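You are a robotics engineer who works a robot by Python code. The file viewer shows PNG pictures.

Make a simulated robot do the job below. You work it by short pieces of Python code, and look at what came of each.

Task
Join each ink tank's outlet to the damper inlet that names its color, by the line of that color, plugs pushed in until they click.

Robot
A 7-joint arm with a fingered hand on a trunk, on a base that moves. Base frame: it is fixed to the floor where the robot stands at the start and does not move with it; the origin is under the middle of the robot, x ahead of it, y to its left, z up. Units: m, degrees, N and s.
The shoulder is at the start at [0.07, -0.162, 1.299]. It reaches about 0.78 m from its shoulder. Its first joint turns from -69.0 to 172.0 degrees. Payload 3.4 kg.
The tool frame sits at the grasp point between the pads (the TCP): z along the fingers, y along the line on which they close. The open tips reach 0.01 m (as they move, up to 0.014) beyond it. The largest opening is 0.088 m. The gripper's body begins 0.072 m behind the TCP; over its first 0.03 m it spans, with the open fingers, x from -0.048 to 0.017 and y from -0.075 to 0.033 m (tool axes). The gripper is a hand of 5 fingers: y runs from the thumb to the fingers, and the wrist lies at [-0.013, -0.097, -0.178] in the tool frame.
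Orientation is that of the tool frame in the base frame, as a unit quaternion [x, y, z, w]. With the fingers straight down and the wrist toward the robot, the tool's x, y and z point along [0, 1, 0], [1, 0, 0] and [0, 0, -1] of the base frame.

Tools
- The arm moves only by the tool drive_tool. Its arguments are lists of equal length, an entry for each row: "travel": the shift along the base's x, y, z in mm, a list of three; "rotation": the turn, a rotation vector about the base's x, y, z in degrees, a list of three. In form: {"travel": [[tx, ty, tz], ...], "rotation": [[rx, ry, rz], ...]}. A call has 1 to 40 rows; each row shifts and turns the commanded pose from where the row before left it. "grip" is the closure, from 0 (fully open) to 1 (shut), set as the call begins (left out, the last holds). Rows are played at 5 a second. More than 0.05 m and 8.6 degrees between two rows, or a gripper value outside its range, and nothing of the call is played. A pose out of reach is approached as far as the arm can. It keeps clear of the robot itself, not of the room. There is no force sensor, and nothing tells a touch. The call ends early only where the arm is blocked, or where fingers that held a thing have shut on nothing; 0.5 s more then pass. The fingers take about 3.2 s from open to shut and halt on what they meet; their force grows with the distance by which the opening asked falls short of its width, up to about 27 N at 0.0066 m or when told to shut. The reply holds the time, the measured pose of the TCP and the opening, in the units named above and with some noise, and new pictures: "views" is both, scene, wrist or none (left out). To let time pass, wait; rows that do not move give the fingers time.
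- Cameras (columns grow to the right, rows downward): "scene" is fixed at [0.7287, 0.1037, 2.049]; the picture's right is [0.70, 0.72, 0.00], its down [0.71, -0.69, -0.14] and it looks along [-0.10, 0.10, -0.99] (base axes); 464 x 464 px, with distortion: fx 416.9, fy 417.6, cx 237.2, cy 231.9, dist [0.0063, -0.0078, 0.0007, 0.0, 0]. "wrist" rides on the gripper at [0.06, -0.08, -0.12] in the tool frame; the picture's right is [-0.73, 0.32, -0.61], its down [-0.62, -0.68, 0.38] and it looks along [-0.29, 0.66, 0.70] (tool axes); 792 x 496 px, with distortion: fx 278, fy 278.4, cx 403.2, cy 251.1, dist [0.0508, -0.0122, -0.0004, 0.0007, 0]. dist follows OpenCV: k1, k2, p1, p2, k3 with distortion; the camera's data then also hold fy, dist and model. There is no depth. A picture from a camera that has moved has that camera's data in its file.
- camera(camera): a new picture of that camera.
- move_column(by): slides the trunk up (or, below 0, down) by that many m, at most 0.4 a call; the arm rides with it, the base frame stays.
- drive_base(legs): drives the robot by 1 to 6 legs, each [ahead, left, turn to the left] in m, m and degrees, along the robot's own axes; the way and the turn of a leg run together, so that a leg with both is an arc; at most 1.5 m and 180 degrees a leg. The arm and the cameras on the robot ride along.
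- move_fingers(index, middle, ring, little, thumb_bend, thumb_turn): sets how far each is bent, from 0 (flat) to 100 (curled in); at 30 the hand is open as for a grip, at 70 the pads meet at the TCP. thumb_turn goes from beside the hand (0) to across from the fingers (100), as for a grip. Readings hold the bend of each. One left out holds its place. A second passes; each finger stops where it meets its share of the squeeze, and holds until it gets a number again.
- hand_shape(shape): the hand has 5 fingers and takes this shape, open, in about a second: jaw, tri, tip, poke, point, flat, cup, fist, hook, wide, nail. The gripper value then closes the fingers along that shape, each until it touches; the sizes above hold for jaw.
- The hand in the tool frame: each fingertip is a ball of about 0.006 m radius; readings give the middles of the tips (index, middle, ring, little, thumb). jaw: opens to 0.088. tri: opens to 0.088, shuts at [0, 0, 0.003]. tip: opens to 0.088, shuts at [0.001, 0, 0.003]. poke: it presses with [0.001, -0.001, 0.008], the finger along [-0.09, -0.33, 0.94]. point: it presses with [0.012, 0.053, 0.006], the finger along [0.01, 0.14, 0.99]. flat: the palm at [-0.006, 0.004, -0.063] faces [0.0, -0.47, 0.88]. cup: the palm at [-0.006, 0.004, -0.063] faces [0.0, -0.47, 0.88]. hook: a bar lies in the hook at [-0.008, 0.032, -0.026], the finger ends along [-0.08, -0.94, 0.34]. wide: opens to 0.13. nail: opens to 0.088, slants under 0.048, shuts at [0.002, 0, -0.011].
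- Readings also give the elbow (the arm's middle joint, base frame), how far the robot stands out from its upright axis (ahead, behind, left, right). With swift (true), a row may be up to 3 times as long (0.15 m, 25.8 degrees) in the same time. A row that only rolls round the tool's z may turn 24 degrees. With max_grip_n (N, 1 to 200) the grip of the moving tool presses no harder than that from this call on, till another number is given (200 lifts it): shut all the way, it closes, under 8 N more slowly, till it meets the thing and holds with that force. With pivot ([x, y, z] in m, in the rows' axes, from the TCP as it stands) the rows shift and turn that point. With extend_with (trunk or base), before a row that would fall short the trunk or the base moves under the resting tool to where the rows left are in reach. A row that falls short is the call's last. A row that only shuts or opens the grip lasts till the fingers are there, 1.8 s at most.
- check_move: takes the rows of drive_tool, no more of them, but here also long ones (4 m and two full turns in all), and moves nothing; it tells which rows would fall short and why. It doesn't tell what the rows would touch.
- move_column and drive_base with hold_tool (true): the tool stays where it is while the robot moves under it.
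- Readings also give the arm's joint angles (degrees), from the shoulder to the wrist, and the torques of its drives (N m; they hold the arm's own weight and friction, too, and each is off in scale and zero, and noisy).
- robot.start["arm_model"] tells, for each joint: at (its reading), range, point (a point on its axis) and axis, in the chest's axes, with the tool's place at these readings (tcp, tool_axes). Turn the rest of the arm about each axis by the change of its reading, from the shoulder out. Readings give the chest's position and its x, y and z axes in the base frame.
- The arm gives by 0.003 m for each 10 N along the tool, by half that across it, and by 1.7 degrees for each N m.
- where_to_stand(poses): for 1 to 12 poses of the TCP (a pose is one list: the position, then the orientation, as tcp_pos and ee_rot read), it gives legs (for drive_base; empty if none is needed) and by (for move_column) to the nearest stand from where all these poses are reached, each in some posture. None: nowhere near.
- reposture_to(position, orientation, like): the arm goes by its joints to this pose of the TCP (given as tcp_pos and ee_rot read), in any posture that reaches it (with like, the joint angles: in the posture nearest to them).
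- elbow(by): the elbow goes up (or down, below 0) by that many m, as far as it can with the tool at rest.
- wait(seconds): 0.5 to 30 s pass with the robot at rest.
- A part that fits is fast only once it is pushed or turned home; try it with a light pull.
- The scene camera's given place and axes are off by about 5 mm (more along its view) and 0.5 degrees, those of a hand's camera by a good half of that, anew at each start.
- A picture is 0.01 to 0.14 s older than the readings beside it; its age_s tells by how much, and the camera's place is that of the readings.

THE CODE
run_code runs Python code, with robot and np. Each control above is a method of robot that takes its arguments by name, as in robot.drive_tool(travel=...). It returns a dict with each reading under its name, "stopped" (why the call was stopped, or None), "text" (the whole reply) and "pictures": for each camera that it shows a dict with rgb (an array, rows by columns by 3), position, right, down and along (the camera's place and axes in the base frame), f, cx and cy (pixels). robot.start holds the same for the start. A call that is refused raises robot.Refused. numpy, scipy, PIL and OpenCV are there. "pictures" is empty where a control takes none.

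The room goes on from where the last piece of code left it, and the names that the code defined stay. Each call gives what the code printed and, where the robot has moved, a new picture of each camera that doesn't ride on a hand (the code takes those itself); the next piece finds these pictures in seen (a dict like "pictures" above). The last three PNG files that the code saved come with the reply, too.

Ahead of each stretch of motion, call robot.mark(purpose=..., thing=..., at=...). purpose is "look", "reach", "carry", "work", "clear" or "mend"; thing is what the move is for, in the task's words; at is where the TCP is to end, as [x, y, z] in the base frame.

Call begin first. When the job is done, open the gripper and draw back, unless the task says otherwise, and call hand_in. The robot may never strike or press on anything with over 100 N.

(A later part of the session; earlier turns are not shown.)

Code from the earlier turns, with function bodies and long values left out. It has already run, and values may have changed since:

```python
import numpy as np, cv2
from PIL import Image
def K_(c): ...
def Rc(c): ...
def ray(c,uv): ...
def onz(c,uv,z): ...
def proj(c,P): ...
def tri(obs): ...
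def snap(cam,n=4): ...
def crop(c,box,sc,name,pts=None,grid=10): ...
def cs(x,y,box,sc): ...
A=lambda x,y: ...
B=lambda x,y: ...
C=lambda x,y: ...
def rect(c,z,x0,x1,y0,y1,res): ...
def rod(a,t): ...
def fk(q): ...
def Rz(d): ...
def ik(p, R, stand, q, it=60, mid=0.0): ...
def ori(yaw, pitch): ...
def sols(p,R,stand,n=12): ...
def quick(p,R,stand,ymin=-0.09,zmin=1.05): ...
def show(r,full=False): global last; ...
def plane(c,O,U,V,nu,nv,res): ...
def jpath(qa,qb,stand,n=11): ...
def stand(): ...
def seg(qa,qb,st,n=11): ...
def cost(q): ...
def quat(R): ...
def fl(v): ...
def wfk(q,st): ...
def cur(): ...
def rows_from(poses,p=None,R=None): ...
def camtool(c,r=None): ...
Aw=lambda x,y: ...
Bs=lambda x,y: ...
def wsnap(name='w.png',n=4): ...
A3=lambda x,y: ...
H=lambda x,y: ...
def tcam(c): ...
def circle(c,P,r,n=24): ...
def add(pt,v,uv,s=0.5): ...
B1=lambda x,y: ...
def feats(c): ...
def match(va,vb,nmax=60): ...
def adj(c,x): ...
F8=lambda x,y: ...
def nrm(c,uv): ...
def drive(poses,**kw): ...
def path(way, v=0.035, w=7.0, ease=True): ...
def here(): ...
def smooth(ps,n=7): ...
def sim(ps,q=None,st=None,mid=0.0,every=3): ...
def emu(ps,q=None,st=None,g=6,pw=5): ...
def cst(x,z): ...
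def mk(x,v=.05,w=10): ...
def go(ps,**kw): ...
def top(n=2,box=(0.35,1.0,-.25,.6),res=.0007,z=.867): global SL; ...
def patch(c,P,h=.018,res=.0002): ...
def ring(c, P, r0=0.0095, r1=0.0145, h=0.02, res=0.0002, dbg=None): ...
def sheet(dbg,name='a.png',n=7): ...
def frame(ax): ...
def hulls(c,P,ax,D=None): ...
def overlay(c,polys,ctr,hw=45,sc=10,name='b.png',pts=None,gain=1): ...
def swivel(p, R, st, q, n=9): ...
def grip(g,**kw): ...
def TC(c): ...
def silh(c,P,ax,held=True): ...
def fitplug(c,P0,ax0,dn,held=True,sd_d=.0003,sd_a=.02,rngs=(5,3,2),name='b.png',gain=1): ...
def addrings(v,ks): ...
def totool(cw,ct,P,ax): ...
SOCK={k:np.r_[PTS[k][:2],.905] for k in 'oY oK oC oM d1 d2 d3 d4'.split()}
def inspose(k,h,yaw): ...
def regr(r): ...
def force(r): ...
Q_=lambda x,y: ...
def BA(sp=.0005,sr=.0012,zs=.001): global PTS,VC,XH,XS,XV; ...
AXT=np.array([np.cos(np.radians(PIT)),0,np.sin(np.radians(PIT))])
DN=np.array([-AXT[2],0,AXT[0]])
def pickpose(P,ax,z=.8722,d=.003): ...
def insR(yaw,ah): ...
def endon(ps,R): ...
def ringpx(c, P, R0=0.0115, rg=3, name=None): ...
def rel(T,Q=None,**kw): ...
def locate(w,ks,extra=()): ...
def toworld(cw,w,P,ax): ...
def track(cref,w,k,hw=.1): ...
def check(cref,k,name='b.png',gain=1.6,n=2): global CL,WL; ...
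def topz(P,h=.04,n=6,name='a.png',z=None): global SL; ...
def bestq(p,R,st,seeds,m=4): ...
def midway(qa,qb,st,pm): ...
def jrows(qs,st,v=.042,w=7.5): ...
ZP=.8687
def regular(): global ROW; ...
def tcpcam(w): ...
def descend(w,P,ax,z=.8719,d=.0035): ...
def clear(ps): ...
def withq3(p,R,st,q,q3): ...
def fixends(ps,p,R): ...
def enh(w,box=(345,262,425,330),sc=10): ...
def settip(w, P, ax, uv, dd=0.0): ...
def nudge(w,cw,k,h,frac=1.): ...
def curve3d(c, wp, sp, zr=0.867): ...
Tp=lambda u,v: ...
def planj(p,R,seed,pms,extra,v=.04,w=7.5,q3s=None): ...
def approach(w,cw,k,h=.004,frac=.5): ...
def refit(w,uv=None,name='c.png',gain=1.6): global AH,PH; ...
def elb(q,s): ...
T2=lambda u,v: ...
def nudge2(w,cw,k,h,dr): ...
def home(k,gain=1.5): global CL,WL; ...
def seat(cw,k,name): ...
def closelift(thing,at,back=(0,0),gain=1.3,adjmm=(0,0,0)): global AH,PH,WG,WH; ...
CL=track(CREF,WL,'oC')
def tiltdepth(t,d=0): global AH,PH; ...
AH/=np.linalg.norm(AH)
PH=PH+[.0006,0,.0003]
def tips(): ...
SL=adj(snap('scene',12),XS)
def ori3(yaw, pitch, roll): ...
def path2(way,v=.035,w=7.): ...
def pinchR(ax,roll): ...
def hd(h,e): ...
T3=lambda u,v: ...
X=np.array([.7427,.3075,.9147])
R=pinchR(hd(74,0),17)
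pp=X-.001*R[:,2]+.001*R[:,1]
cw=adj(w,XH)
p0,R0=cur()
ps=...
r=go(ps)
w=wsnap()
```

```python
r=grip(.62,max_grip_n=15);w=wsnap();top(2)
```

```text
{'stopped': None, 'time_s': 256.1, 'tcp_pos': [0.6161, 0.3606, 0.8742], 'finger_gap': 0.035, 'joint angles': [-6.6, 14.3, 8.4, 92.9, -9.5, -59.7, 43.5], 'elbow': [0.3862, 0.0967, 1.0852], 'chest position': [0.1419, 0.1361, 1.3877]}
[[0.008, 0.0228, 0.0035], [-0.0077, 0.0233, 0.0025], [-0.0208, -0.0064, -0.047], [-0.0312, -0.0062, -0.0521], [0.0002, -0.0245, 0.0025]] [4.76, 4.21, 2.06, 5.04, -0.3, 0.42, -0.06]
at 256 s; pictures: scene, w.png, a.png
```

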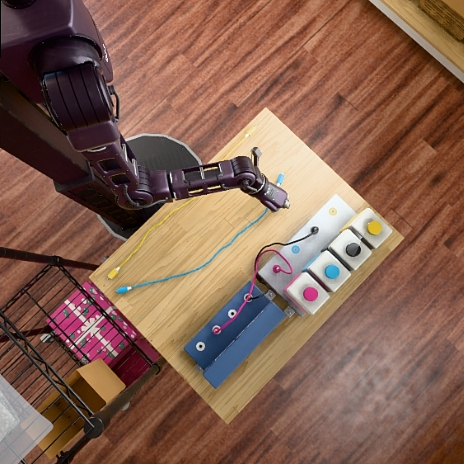

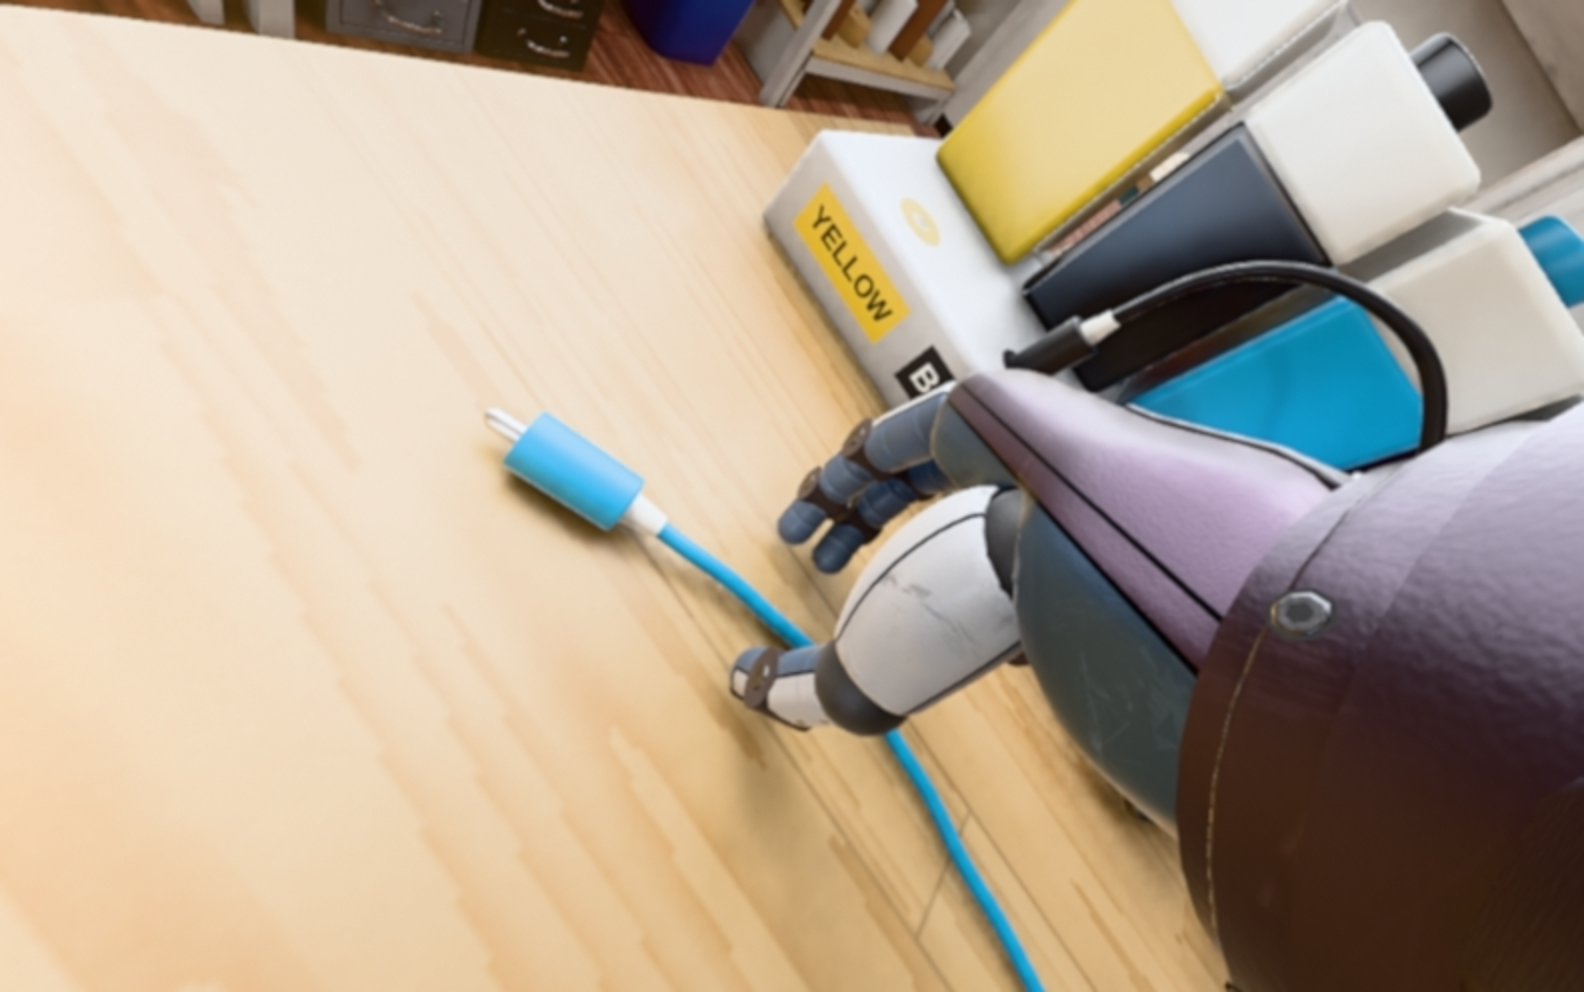

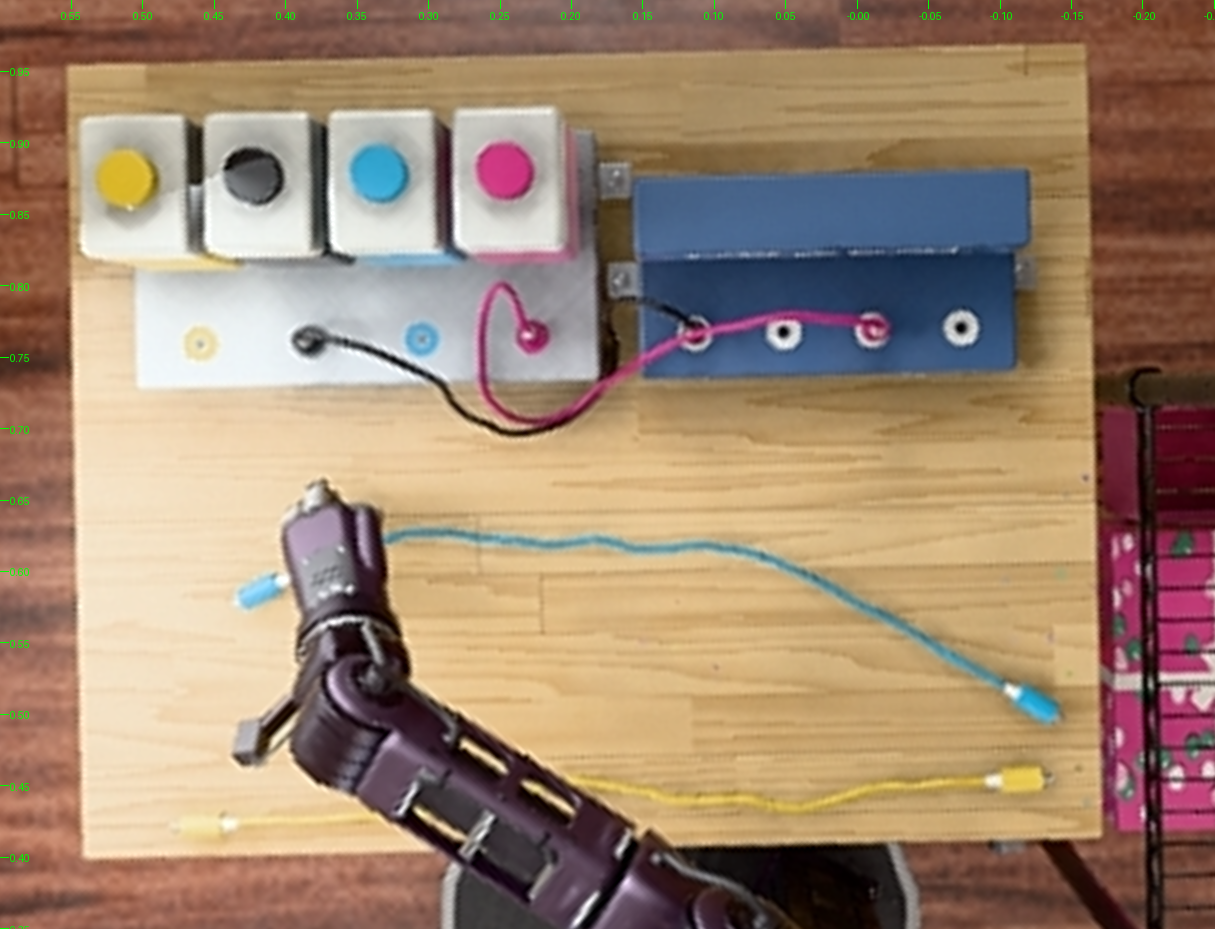

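```python
P2,a2=fitplug(adj(w,XH),[.587,.4185,ZP],hd(115,0),(0,0,-1),held=False,name='c.png');a2[2]=0
g=np.array(pickpose(P2,a2,z=.8714,d=.004));h=np.array(here());t=tcpcam(w);print(g,h,t)
robot.mark(purpose='reach',thing='left plug of the cyan line',at=fl(g[:3]))
g[:3]+=(h[:3]-t)*.5;m=(g+h)/2;m[2]=.882;m2=g*.92+h*.08;m2[2]=.878
r=go(path([h,m,m2,g],v=.02,w=5));print(force(r)[1])
w2=wsnap(None,n=2);print(tcpcam(w2));P_,a_=fitplug(adj(w2,XH),P2,a2,(0,0,-1));print(np.array(pickpose(P_,a_,.8712,.004)))
```

```text
plug [0.585  0.418  0.8687] axis [-0.4259  0.9048 -0.0017] tip [0.5752 0.4388 0.8687] bias [ 0.75 -0.68] cost 9.5
[ 0.5876  0.4148  0.8714 25.2098 10.    ] [ 0.6161  0.3606  0.8742 21.8568  0.095 ] [0.6149 0.3603 0.8742]
{'stopped': None, 'time_s': 258.1, 'tcp_pos': [0.5866, 0.4135, 0.8709], 'finger_gap': 0.0352, 'joint angles': [-3.8, 11.7, 6.5, 90.0, -4.4, -52.5, 43.4], 'elbow': [0.3795, 0.1128, 1.0844], 'chest position': [0.1416, 0.1363, 1.3877]}
[-0.145   0.6385  3.5031]
[0.5886 0.4136 0.8712]
plug [0.588  0.4164 0.8687] axis [-0.4285  0.9035  0.003 ] tip [0.5781 0.4371 0.8688] bias [ 0.83 -0.6 ] cost 19.2
[ 0.5906  0.4132  0.8712 25.3717 10.    ]
at 258 s; pictures: scene, c.png, b.png
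```

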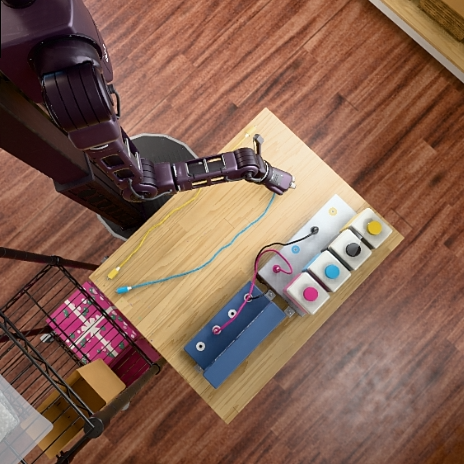

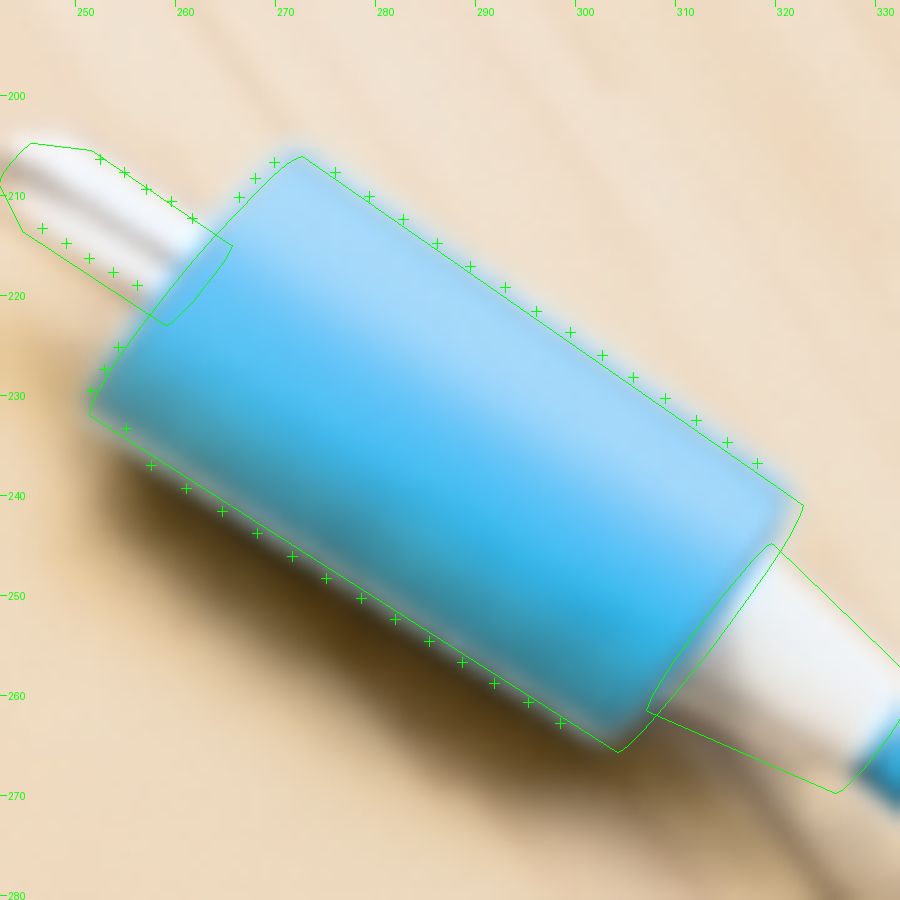

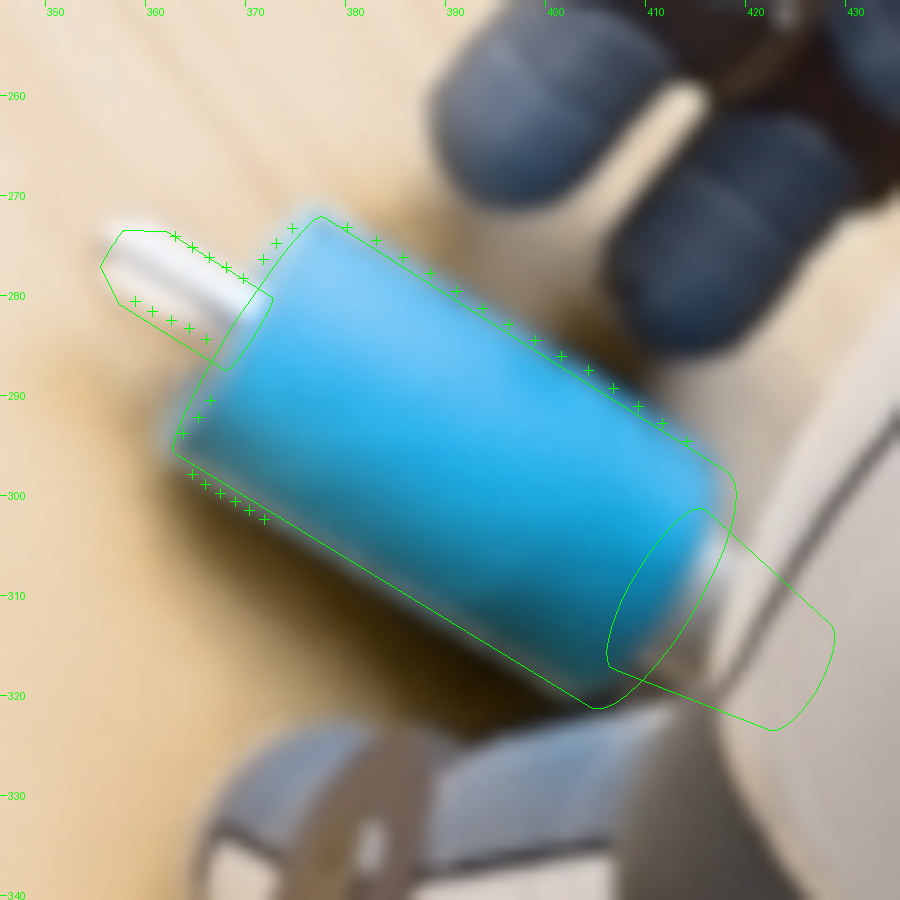

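```python
def closelift(thing,at,back=(0,0),gain=1.3,adjmm=(0,0,0)):
    global PH,AH,WG,WH
    z0=last['tcp_pos'][2]+adjmm[2]/1000
    r=rel([adjmm],grip=1.0,max_grip_n=15)
    if r['finger_gap']>.0105 or r['fingertips'][2][2]>-.05: r=grip(1.0)
    print(r['fingertips'])
    WG=wsnap(None,n=2);z=np.mean([z0,r['tcp_pos'][2],tcpcam(WG)[2],.8713]);print('z',z,z0,tcpcam(WG))
    P3,A3_=fitplug(TC(WG),.004*AXT+(z-ZP)*DN+[0,-.001,0],AXT,DN,name='c.png',rngs=(4,2,1.5),gain=gain)
    robot.mark(purpose='carry',thing=thing,at=fl(at))
    b=np.r_[back,0];r=rel([[0,0,5],b*.35+[0,0,10],b*.65+[0,0,14]])
    WH=wsnap(None,n=2);PH,AH=fitplug(TC(WH),P3,A3_,DN,rngs=(3,2,1.5),gain=gain);print(r['fingertips'])
closelift('cyan line plug to the cyan tank outlet',SOCK['oC']+[0,0,.028],(12,3),adjmm=(1.6,-.1,.2))
```

```text
{'stopped': None, 'time_s': 258.9, 'tcp_pos': [0.5889, 0.4137, 0.8712], 'finger_gap': 0.0227, 'joint angles': [-3.6, 11.9, 6.6, 89.6, -4.2, -52.4, 43.3], 'elbow': [0.3796, 0.1134, 1.0842], 'chest position': [0.1417, 0.1362, 1.3877]}
F [ 2.   0.8 -0.1]
{'stopped': None, 'time_s': 260.0, 'tcp_pos': [0.5901, 0.4134, 0.8707], 'finger_gap': 0.0124, 'joint angles': [-3.7, 11.8, 6.6, 89.7, -4.1, -52.5, 43.3], 'elbow': [0.3789, 0.1139, 1.0847], 'chest position': [0.1417, 0.1362, 1.3877]}
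[[0.0069, 0.0106, 0.0029], [-0.0063, 0.0098, 0.0037], [-0.0213, -0.0059, -0.0493], [-0.0295, -0.0063, -0.0551], [0.0001, -0.0133, 0.0017]] [5.08, 3.79, 1.75, 4.81, -0.11, 0.54, -0.07]
[[0.0069, 0.0106, 0.0029], [-0.0063, 0.0098, 0.0037], [-0.0213, -0.0059, -0.0493], [-0.0295, -0.0063, -0.0551], [0.0001, -0.0133, 0.0017]]
z 0.8708249457356105 0.8711 [0.5886 0.4124 0.8702]
plug [ 0.0031 -0.0009  0.0027] axis [0.9849 0.0099 0.1729] tip [ 0.0258 -0.0007  0.0067] bias [ 0.81 -0.47] cost 10.0
{'stopped': None, 'time_s': 261.0, 'tcp_pos': [0.5997, 0.4164, 0.9006], 'finger_gap': 0.0117, 'joint angles': [-2.7, 13.7, 7.3, 94.4, -1.5, -58.3, 41.9], 'elbow': [0.3921, 0.1163, 1.0881], 'chest position': [0.1422, 0.1363, 1.3877]}
F [ 0.8  0.5 -1. ]
plug [ 0.004  -0.001   0.0028] axis [ 0.9838 -0.0553  0.1705] tip [ 0.0266 -0.0023  0.0067] bias [ 0.16 -0.05] cost 15.6
[[0.0082, 0.0098, 0.0031], [-0.0057, 0.0097, 0.003], [-0.0205, -0.0051, -0.0553], [-0.0308, -0.0055, -0.0588], [0.0001, -0.0133, 0.0017]]
at 261 s; pictures: scene, c.png, b.png
```

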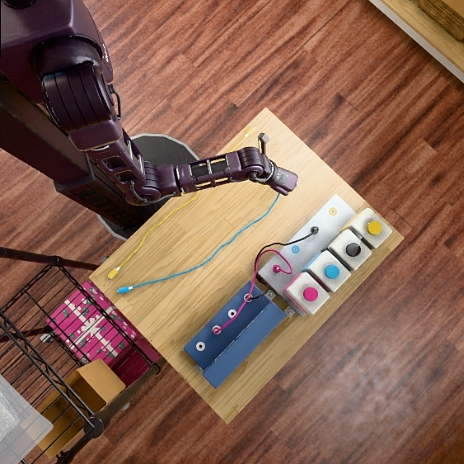

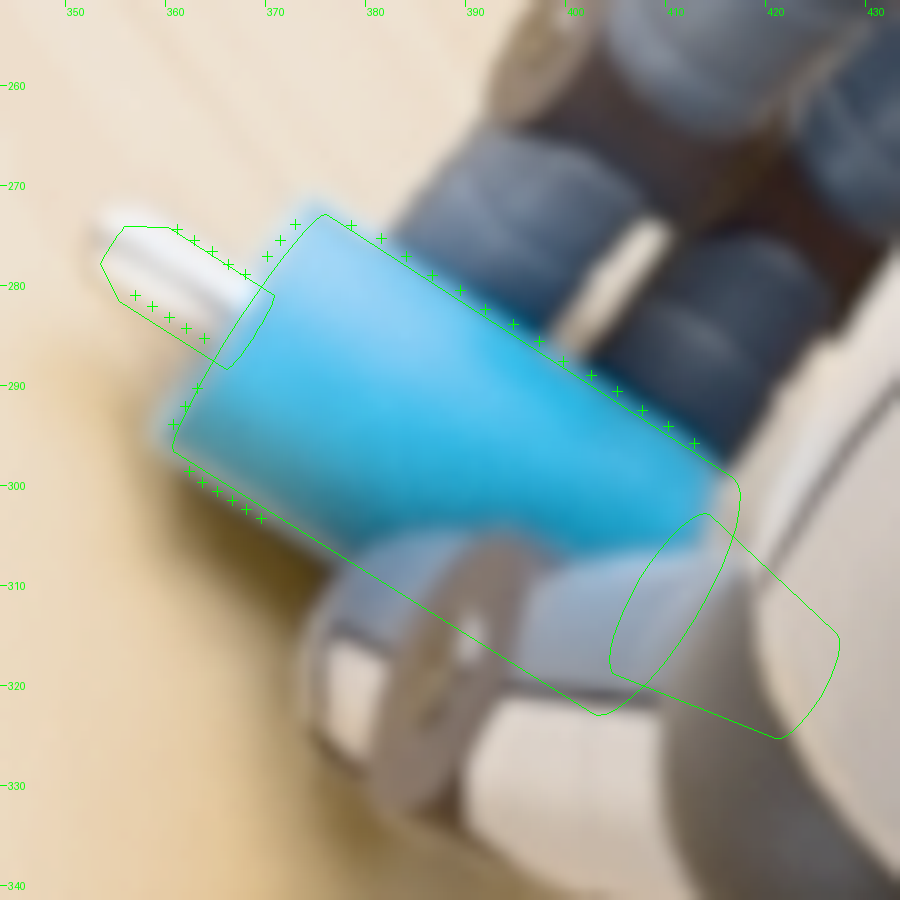

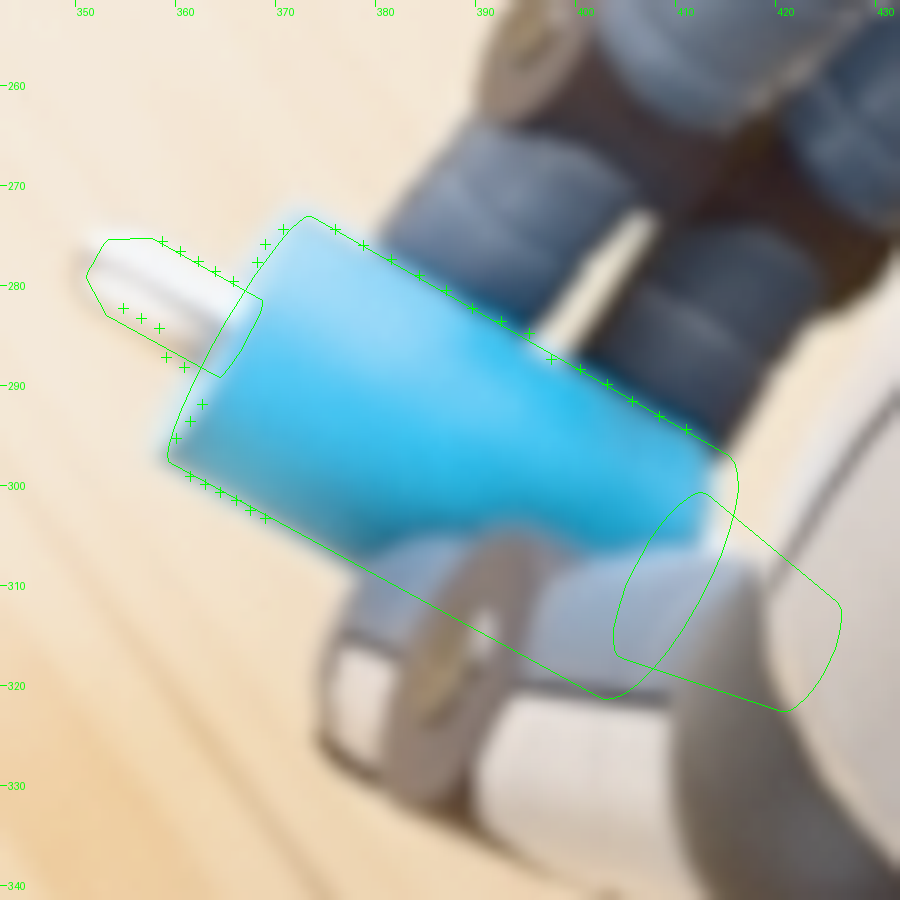

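```python
AH=AH*[1,0,1];AH/=np.linalg.norm(AH)
p,R=inspose('oC',.026,68);p=p+[-.001,.001,0];h=here()
ps=endon(path([h,(.645,.41,.925,36,-18),(.705,.365,.955,56,-60),(.741,.322,.96,66,-78),(*p,68,-80)],v=.028,w=6.5),R)
t=robot.check_move(**rows_from(ps+[inspose('oC',-.02,68)]))['text'];print(len(ps),t)
def topw(P,name='a.png',n=6):
    global SL
    SL=adj(snap('scene',n),XS);a=rect(SL,.94,P[0]-.03,P[0]+.03,P[1]-.035,P[1]+.035,.0001);b=rect(SL,.9,.42,.9,-.17,.55,.0008)
    hh=min(a.size[1],b.size[1]);Image.fromarray(np.hstack([np.array(a)[:hh],np.array(b)[:hh]])).save(name)
if 'every row' in t:
    r=go(ps);W=wsnap();topw(SOCK['oC']);overlay(TC(W),hulls(TC(W),PH,AH),proj(TC(W),PH),45,10,'c.png',gain=1.3);print(r['fingertips'])
```

```text
18 every row is in reach
fingertips at the last pose, as now bent (base frame): [[0.766, 0.309, 0.904], [0.768, 0.308, 0.918], [0.712, 0.314, 0.943], [0.71, 0.314, 0.953], [0.758, 0.287, 0.912]]
{'stopped': None, 'time_s': 265.7, 'tcp_pos': [0.7599, 0.3008, 0.9596], 'finger_gap': 0.0117, 'joint angles': [-5.5, 36.0, -16.3, 78.3, -61.1, -56.5, 30.1], 'elbow': [0.4767, 0.0647, 1.1306], 'chest position': [0.1418, 0.1347, 1.3868]}
[[0.0082, 0.0098, 0.0031], [-0.0057, 0.0097, 0.003], [-0.0207, -0.0039, -0.0555], [-0.0313, -0.0048, -0.0588], [0.0008, -0.0122, 0.0023]]
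at 266 s; pictures: scene, w.png, a.png, c.png
```

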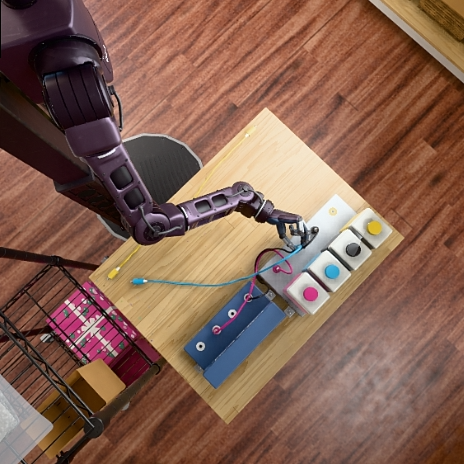

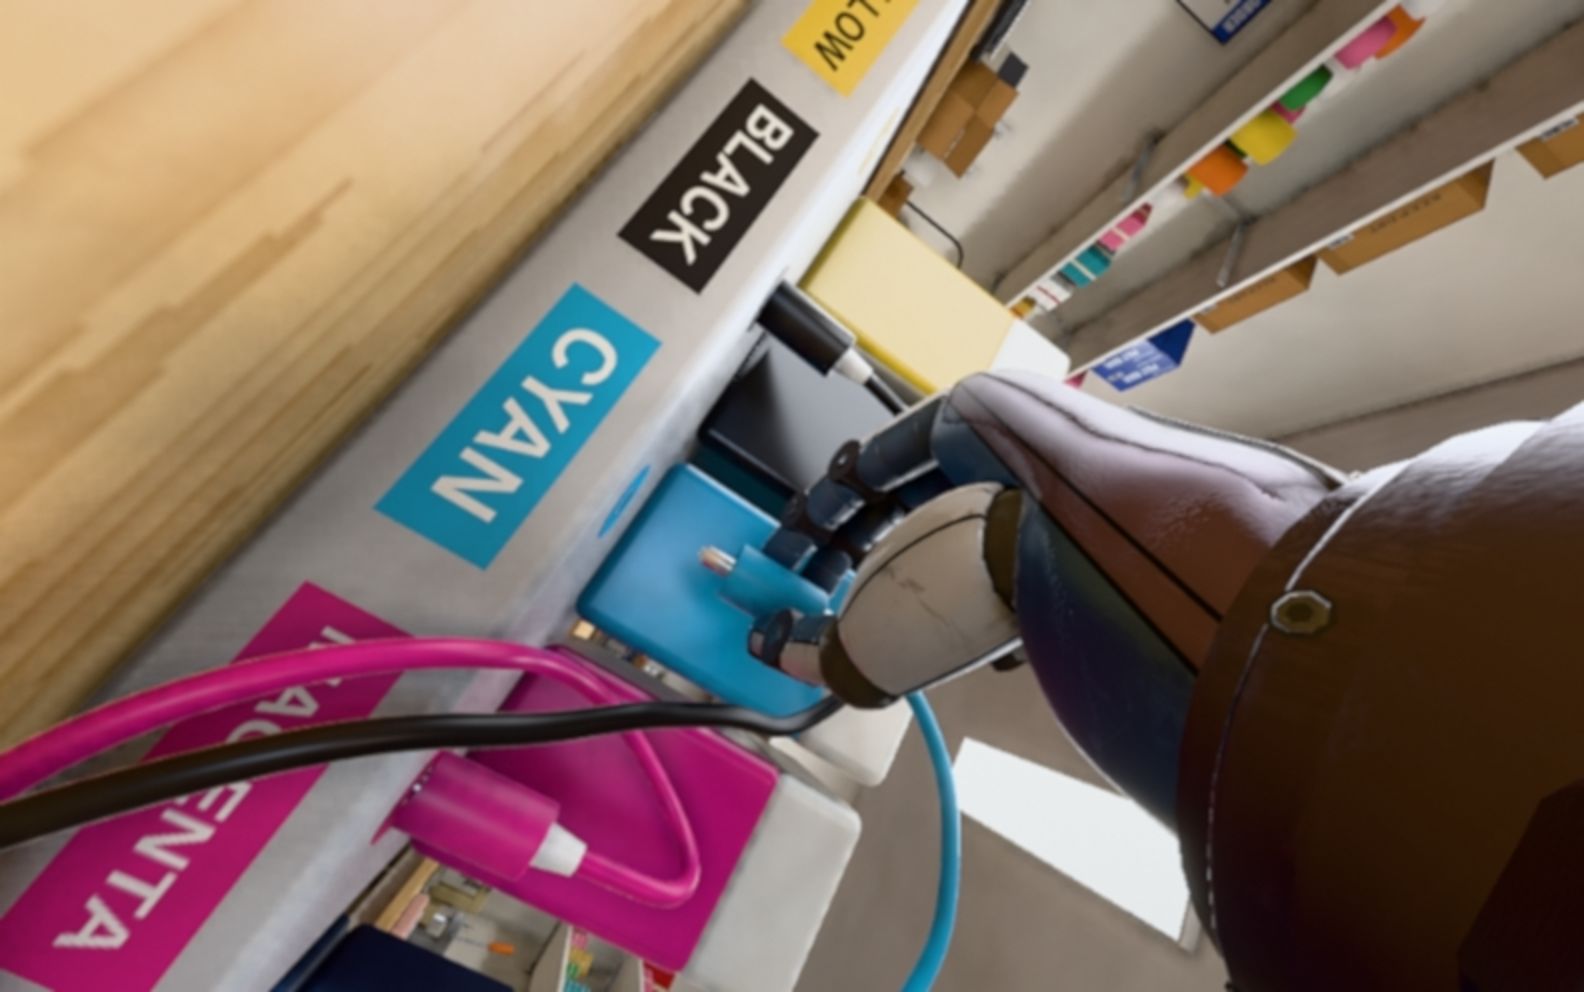

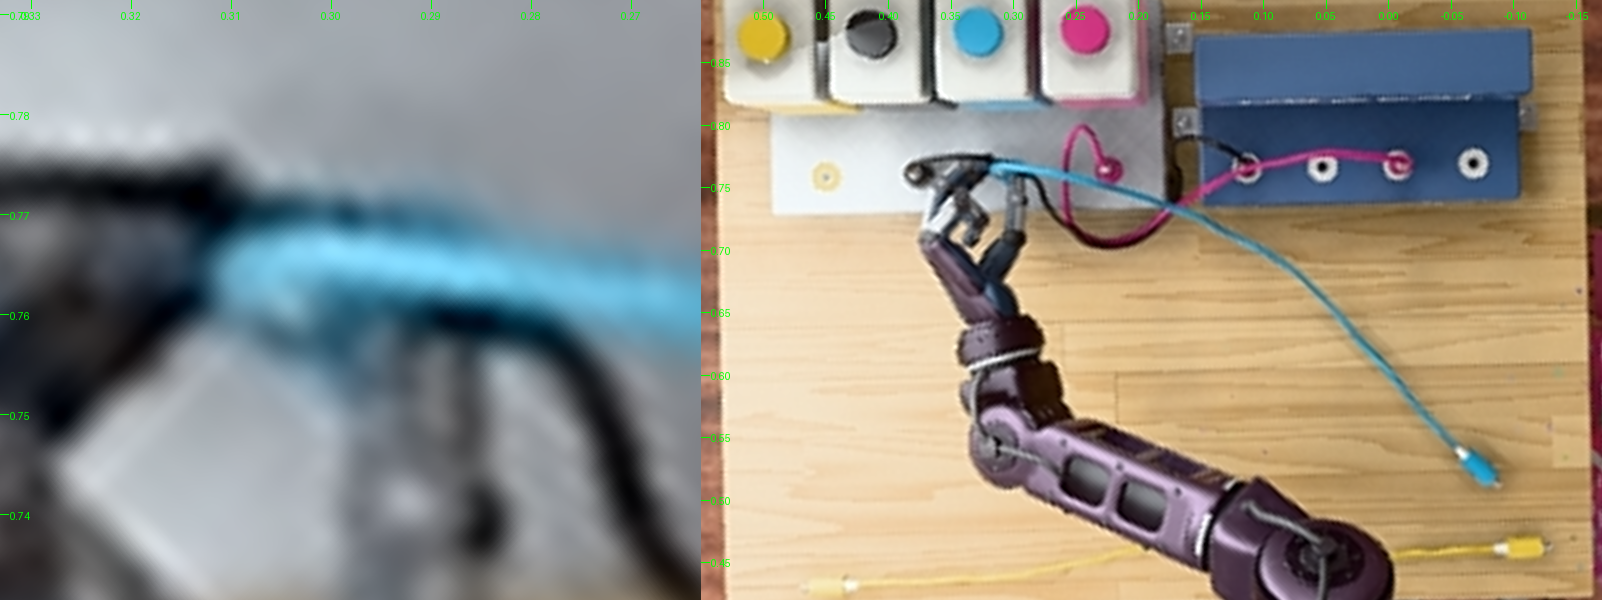

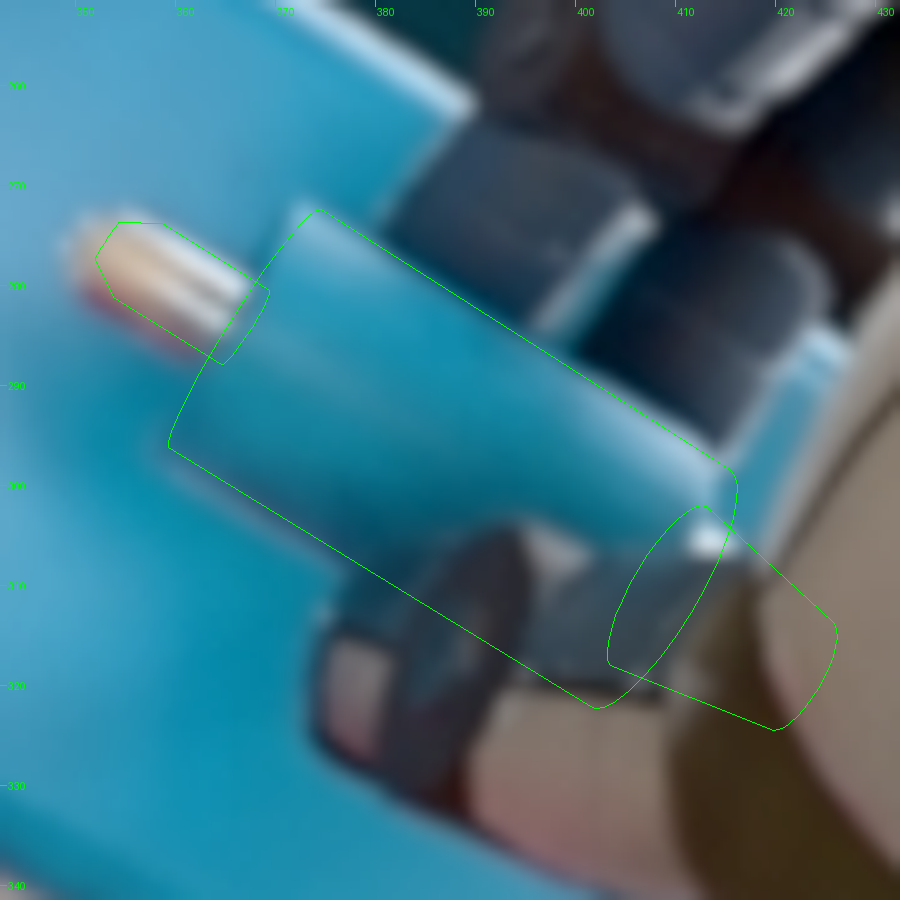

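```python
PH=PH+.0008*AH;refit(W,(352.8,277.9));cw=locate(W,['oC']);CREF=cw
Pw,aw=toworld(cw,W,PH,AH);print(Pw,Pw-.025*aw)
r=approach(W,cw,'oC',h=.004,frac=.8);e=check(CREF,'oC',n=4);seat(CL,'oC','c.png');topw(SOCK['oC']);tips()
```

```text
plug [ 0.0038 -0.001   0.0028] axis [ 0.9847 -0.031   0.1712] tip [ 0.0265 -0.0017  0.0067] bias [0.28 0.8 ] cost 9.3
pose corr [ 0.51  0.58  0.17  0.54 -0.52  0.17] res [0.1 0.1]
[0.7618 0.2983 0.9543] [0.762  0.2991 0.9793]
move [ -0.3045  -0.1533 -21.797 ] [ 1.3555 -0.4868  0.    ] cam at home 0.8780399697970148
{'stopped': None, 'time_s': 267.0, 'tcp_pos': [0.7598, 0.3003, 0.9363], 'finger_gap': 0.0117, 'joint angles': [-3.5, 33.8, -17.9, 71.4, -66.7, -55.5, 37.5], 'elbow': [0.4684, 0.0771, 1.1217], 'chest position': [0.1418, 0.1347, 1.3868]}
F [-1.1 -0.   0.5]
track n 50 corr [-0.7  -0.25 -0.51 -1.   -0.14 -0.23] med res 0.03
tip-socket mm [-1.2   0.48  4.6 ] [-0.0035 -0.0021 -1.    ]
[0.764 0.309 0.929]
[0.7659 0.3077 0.9427]
[0.7562 0.2882 0.9358]
at 267 s; pictures: scene, b.png, c.png, a.png
```

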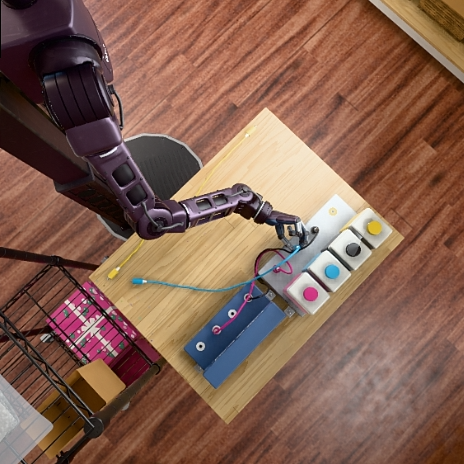

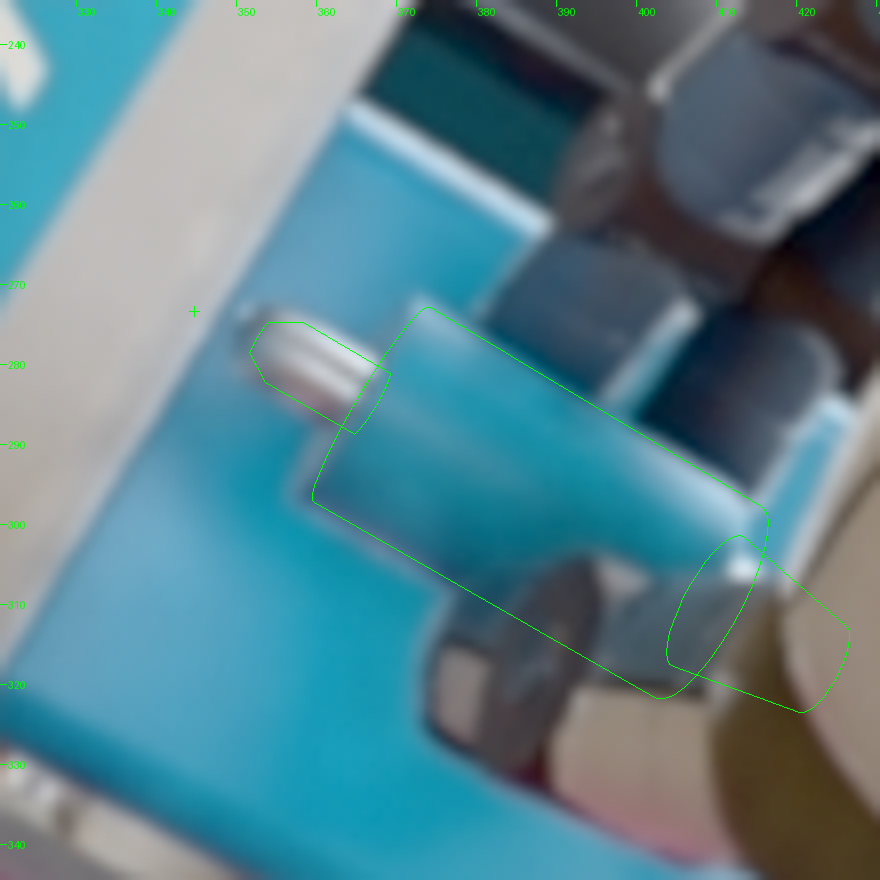

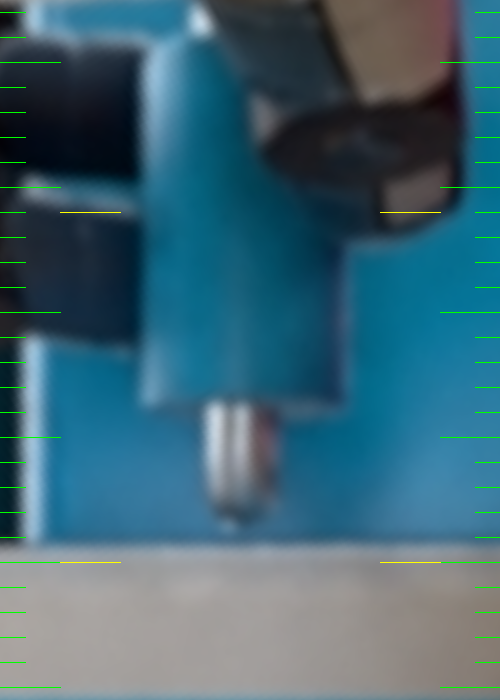

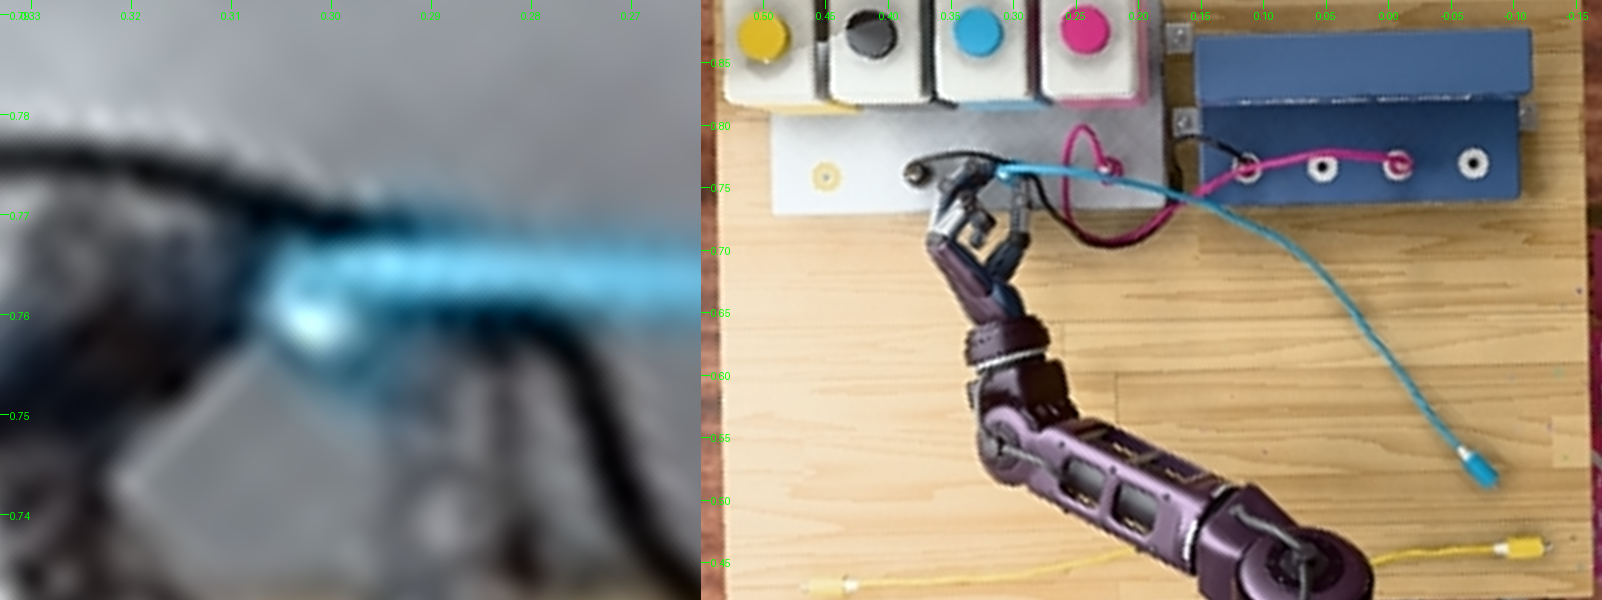

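```python
robot.mark(purpose='work',thing='cyan line plug into the cyan tank outlet',at=fl(np.array(last['tcp_pos'])+[0,0,-.017]))
r=rel([[.8,-.5,0],[0,0,-2],[0,0,-2.6],[0,0,-2.4]]);e=check(CREF,'oC',n=3);seat(CL,'oC','c.png');print(r['fingertips'])
```

```text
{'stopped': None, 'time_s': 268.1, 'tcp_pos': [0.7587, 0.3013, 0.931], 'finger_gap': 0.0119, 'joint angles': [-2.7, 33.2, -18.5, 69.0, -68.1, -55.2, 39.4], 'elbow': [0.4706, 0.0788, 1.1218], 'chest position': [0.1417, 0.1354, 1.3872]}
F [-1.5  0.1  4.3]
track n 51 corr [ 0.72  1.   -2.49  0.62 -0.78 -2.43] med res 0.04
tip-socket mm [-1.25  0.04 -0.75] [-0.0015 -0.003  -1.    ]
[[0.0082, 0.0098, 0.0031], [-0.0057, 0.0097, 0.003], [-0.0207, -0.0039, -0.0555], [-0.0313, -0.0048, -0.0588], [0.0001, -0.0133, 0.002]]
at 268 s; pictures: scene, b.png, c.png
```

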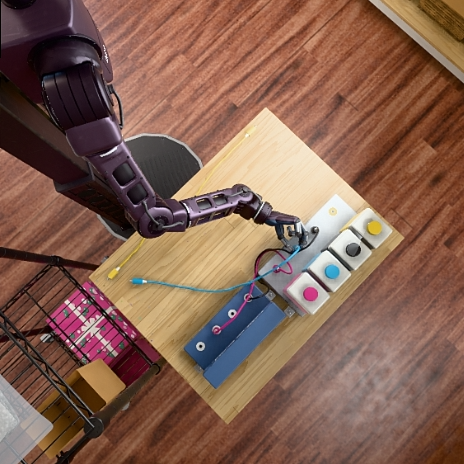

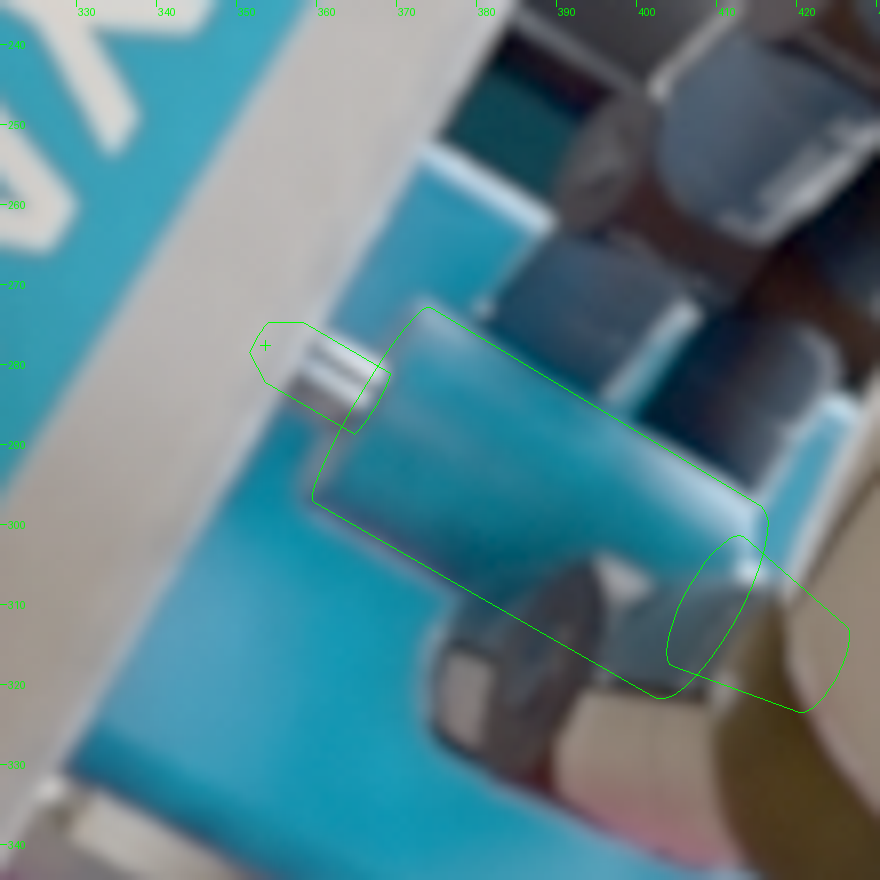

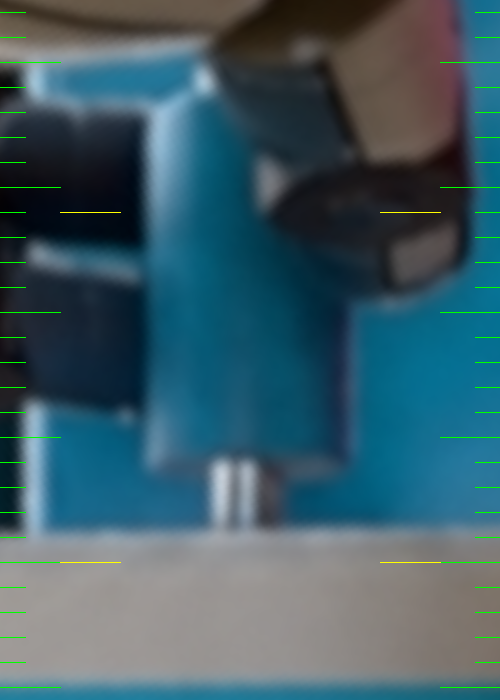

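```python
r=rel([[.6,0,-1.8],[0,0,-2]]);e=check(CREF,'oC',n=3);seat(CL,'oC','c.png');print(r['fingertips'])
```

```text
{'stopped': None, 'time_s': 268.8, 'tcp_pos': [0.7607, 0.3011, 0.9283], 'finger_gap': 0.012, 'joint angles': [-2.1, 32.9, -18.8, 67.5, -68.9, -54.9, 40.5], 'elbow': [0.4682, 0.0835, 1.1218], 'chest position': [0.1402, 0.1345, 1.3867]}
F [-0.5  0.8  7.3]
track n 47 corr [ 0.09 -0.39  0.26  0.6  -0.17 -1.18] med res 0.03
tip-socket mm [-0.18  0.83 -4.08] [-0.0008 -0.0021 -1.    ]
[[0.0082, 0.0098, 0.0031], [-0.0062, 0.0102, 0.003], [-0.0207, -0.0039, -0.0555], [-0.0313, -0.0048, -0.0588], [-0.0017, -0.0129, 0.0022]]
at 269 s; pictures: scene, b.png, c.png
```

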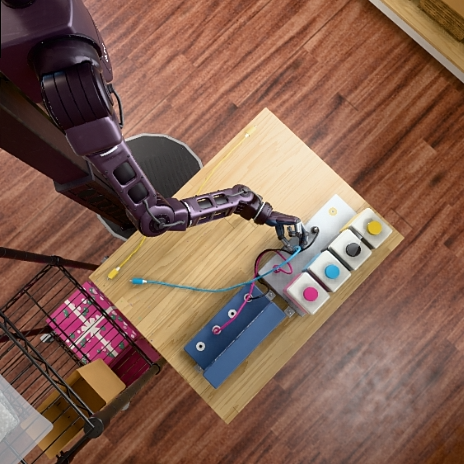

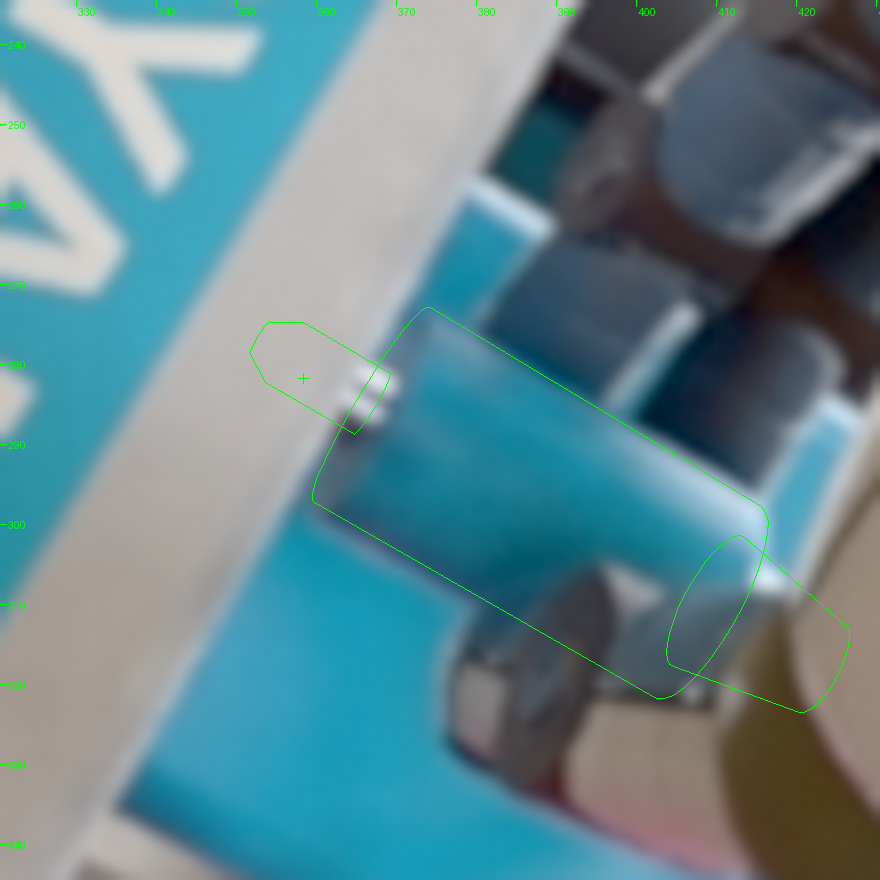

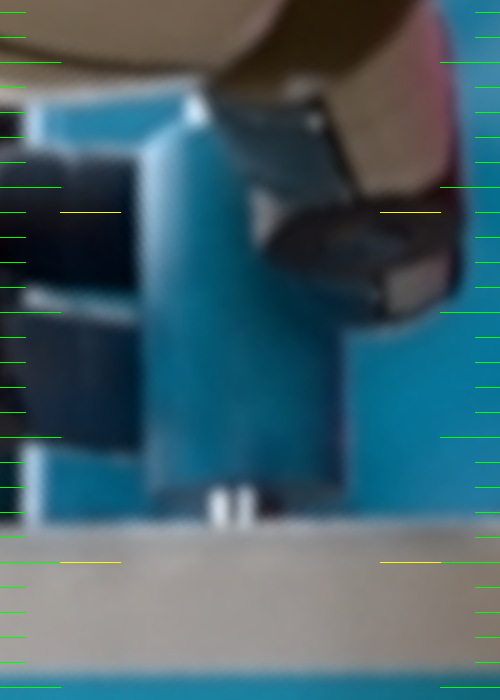

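```python
r=rel([[0,-.4,-3],[0,-.4,-3],[0,0,-2.5]]);home('oC');seat(CL,'oC','c.png')
```

```text
{'stopped': None, 'time_s': 269.9, 'tcp_pos': [0.7616, 0.3003, 0.9211], 'finger_gap': 0.0119, 'joint angles': [-1.1, 32.3, -19.5, 64.7, -70.5, -54.7, 42.7], 'elbow': [0.4677, 0.0901, 1.1215], 'chest position': [0.1397, 0.1344, 1.3867]}
F [-0.6  1.   9.9]
track n 47 corr [ 0.89  0.5   0.48  0.46 -0.71 -0.81] med res 0.03
cam [0.6087 0.272  0.8815] tcp [0.7597 0.2998 0.9222] hand depth [ -0.1   0.1 -10.5] [[0.0062, 0.0102, 0.0025], [-0.0078, 0.0106, 0.0025], [-0.0213, -0.0034, -0.0549], [-0.0313, -0.0048, -0.0588], [-0.0021, -0.0131, 0.0019]]
at 270 s; pictures: scene, b.png, c.png
```

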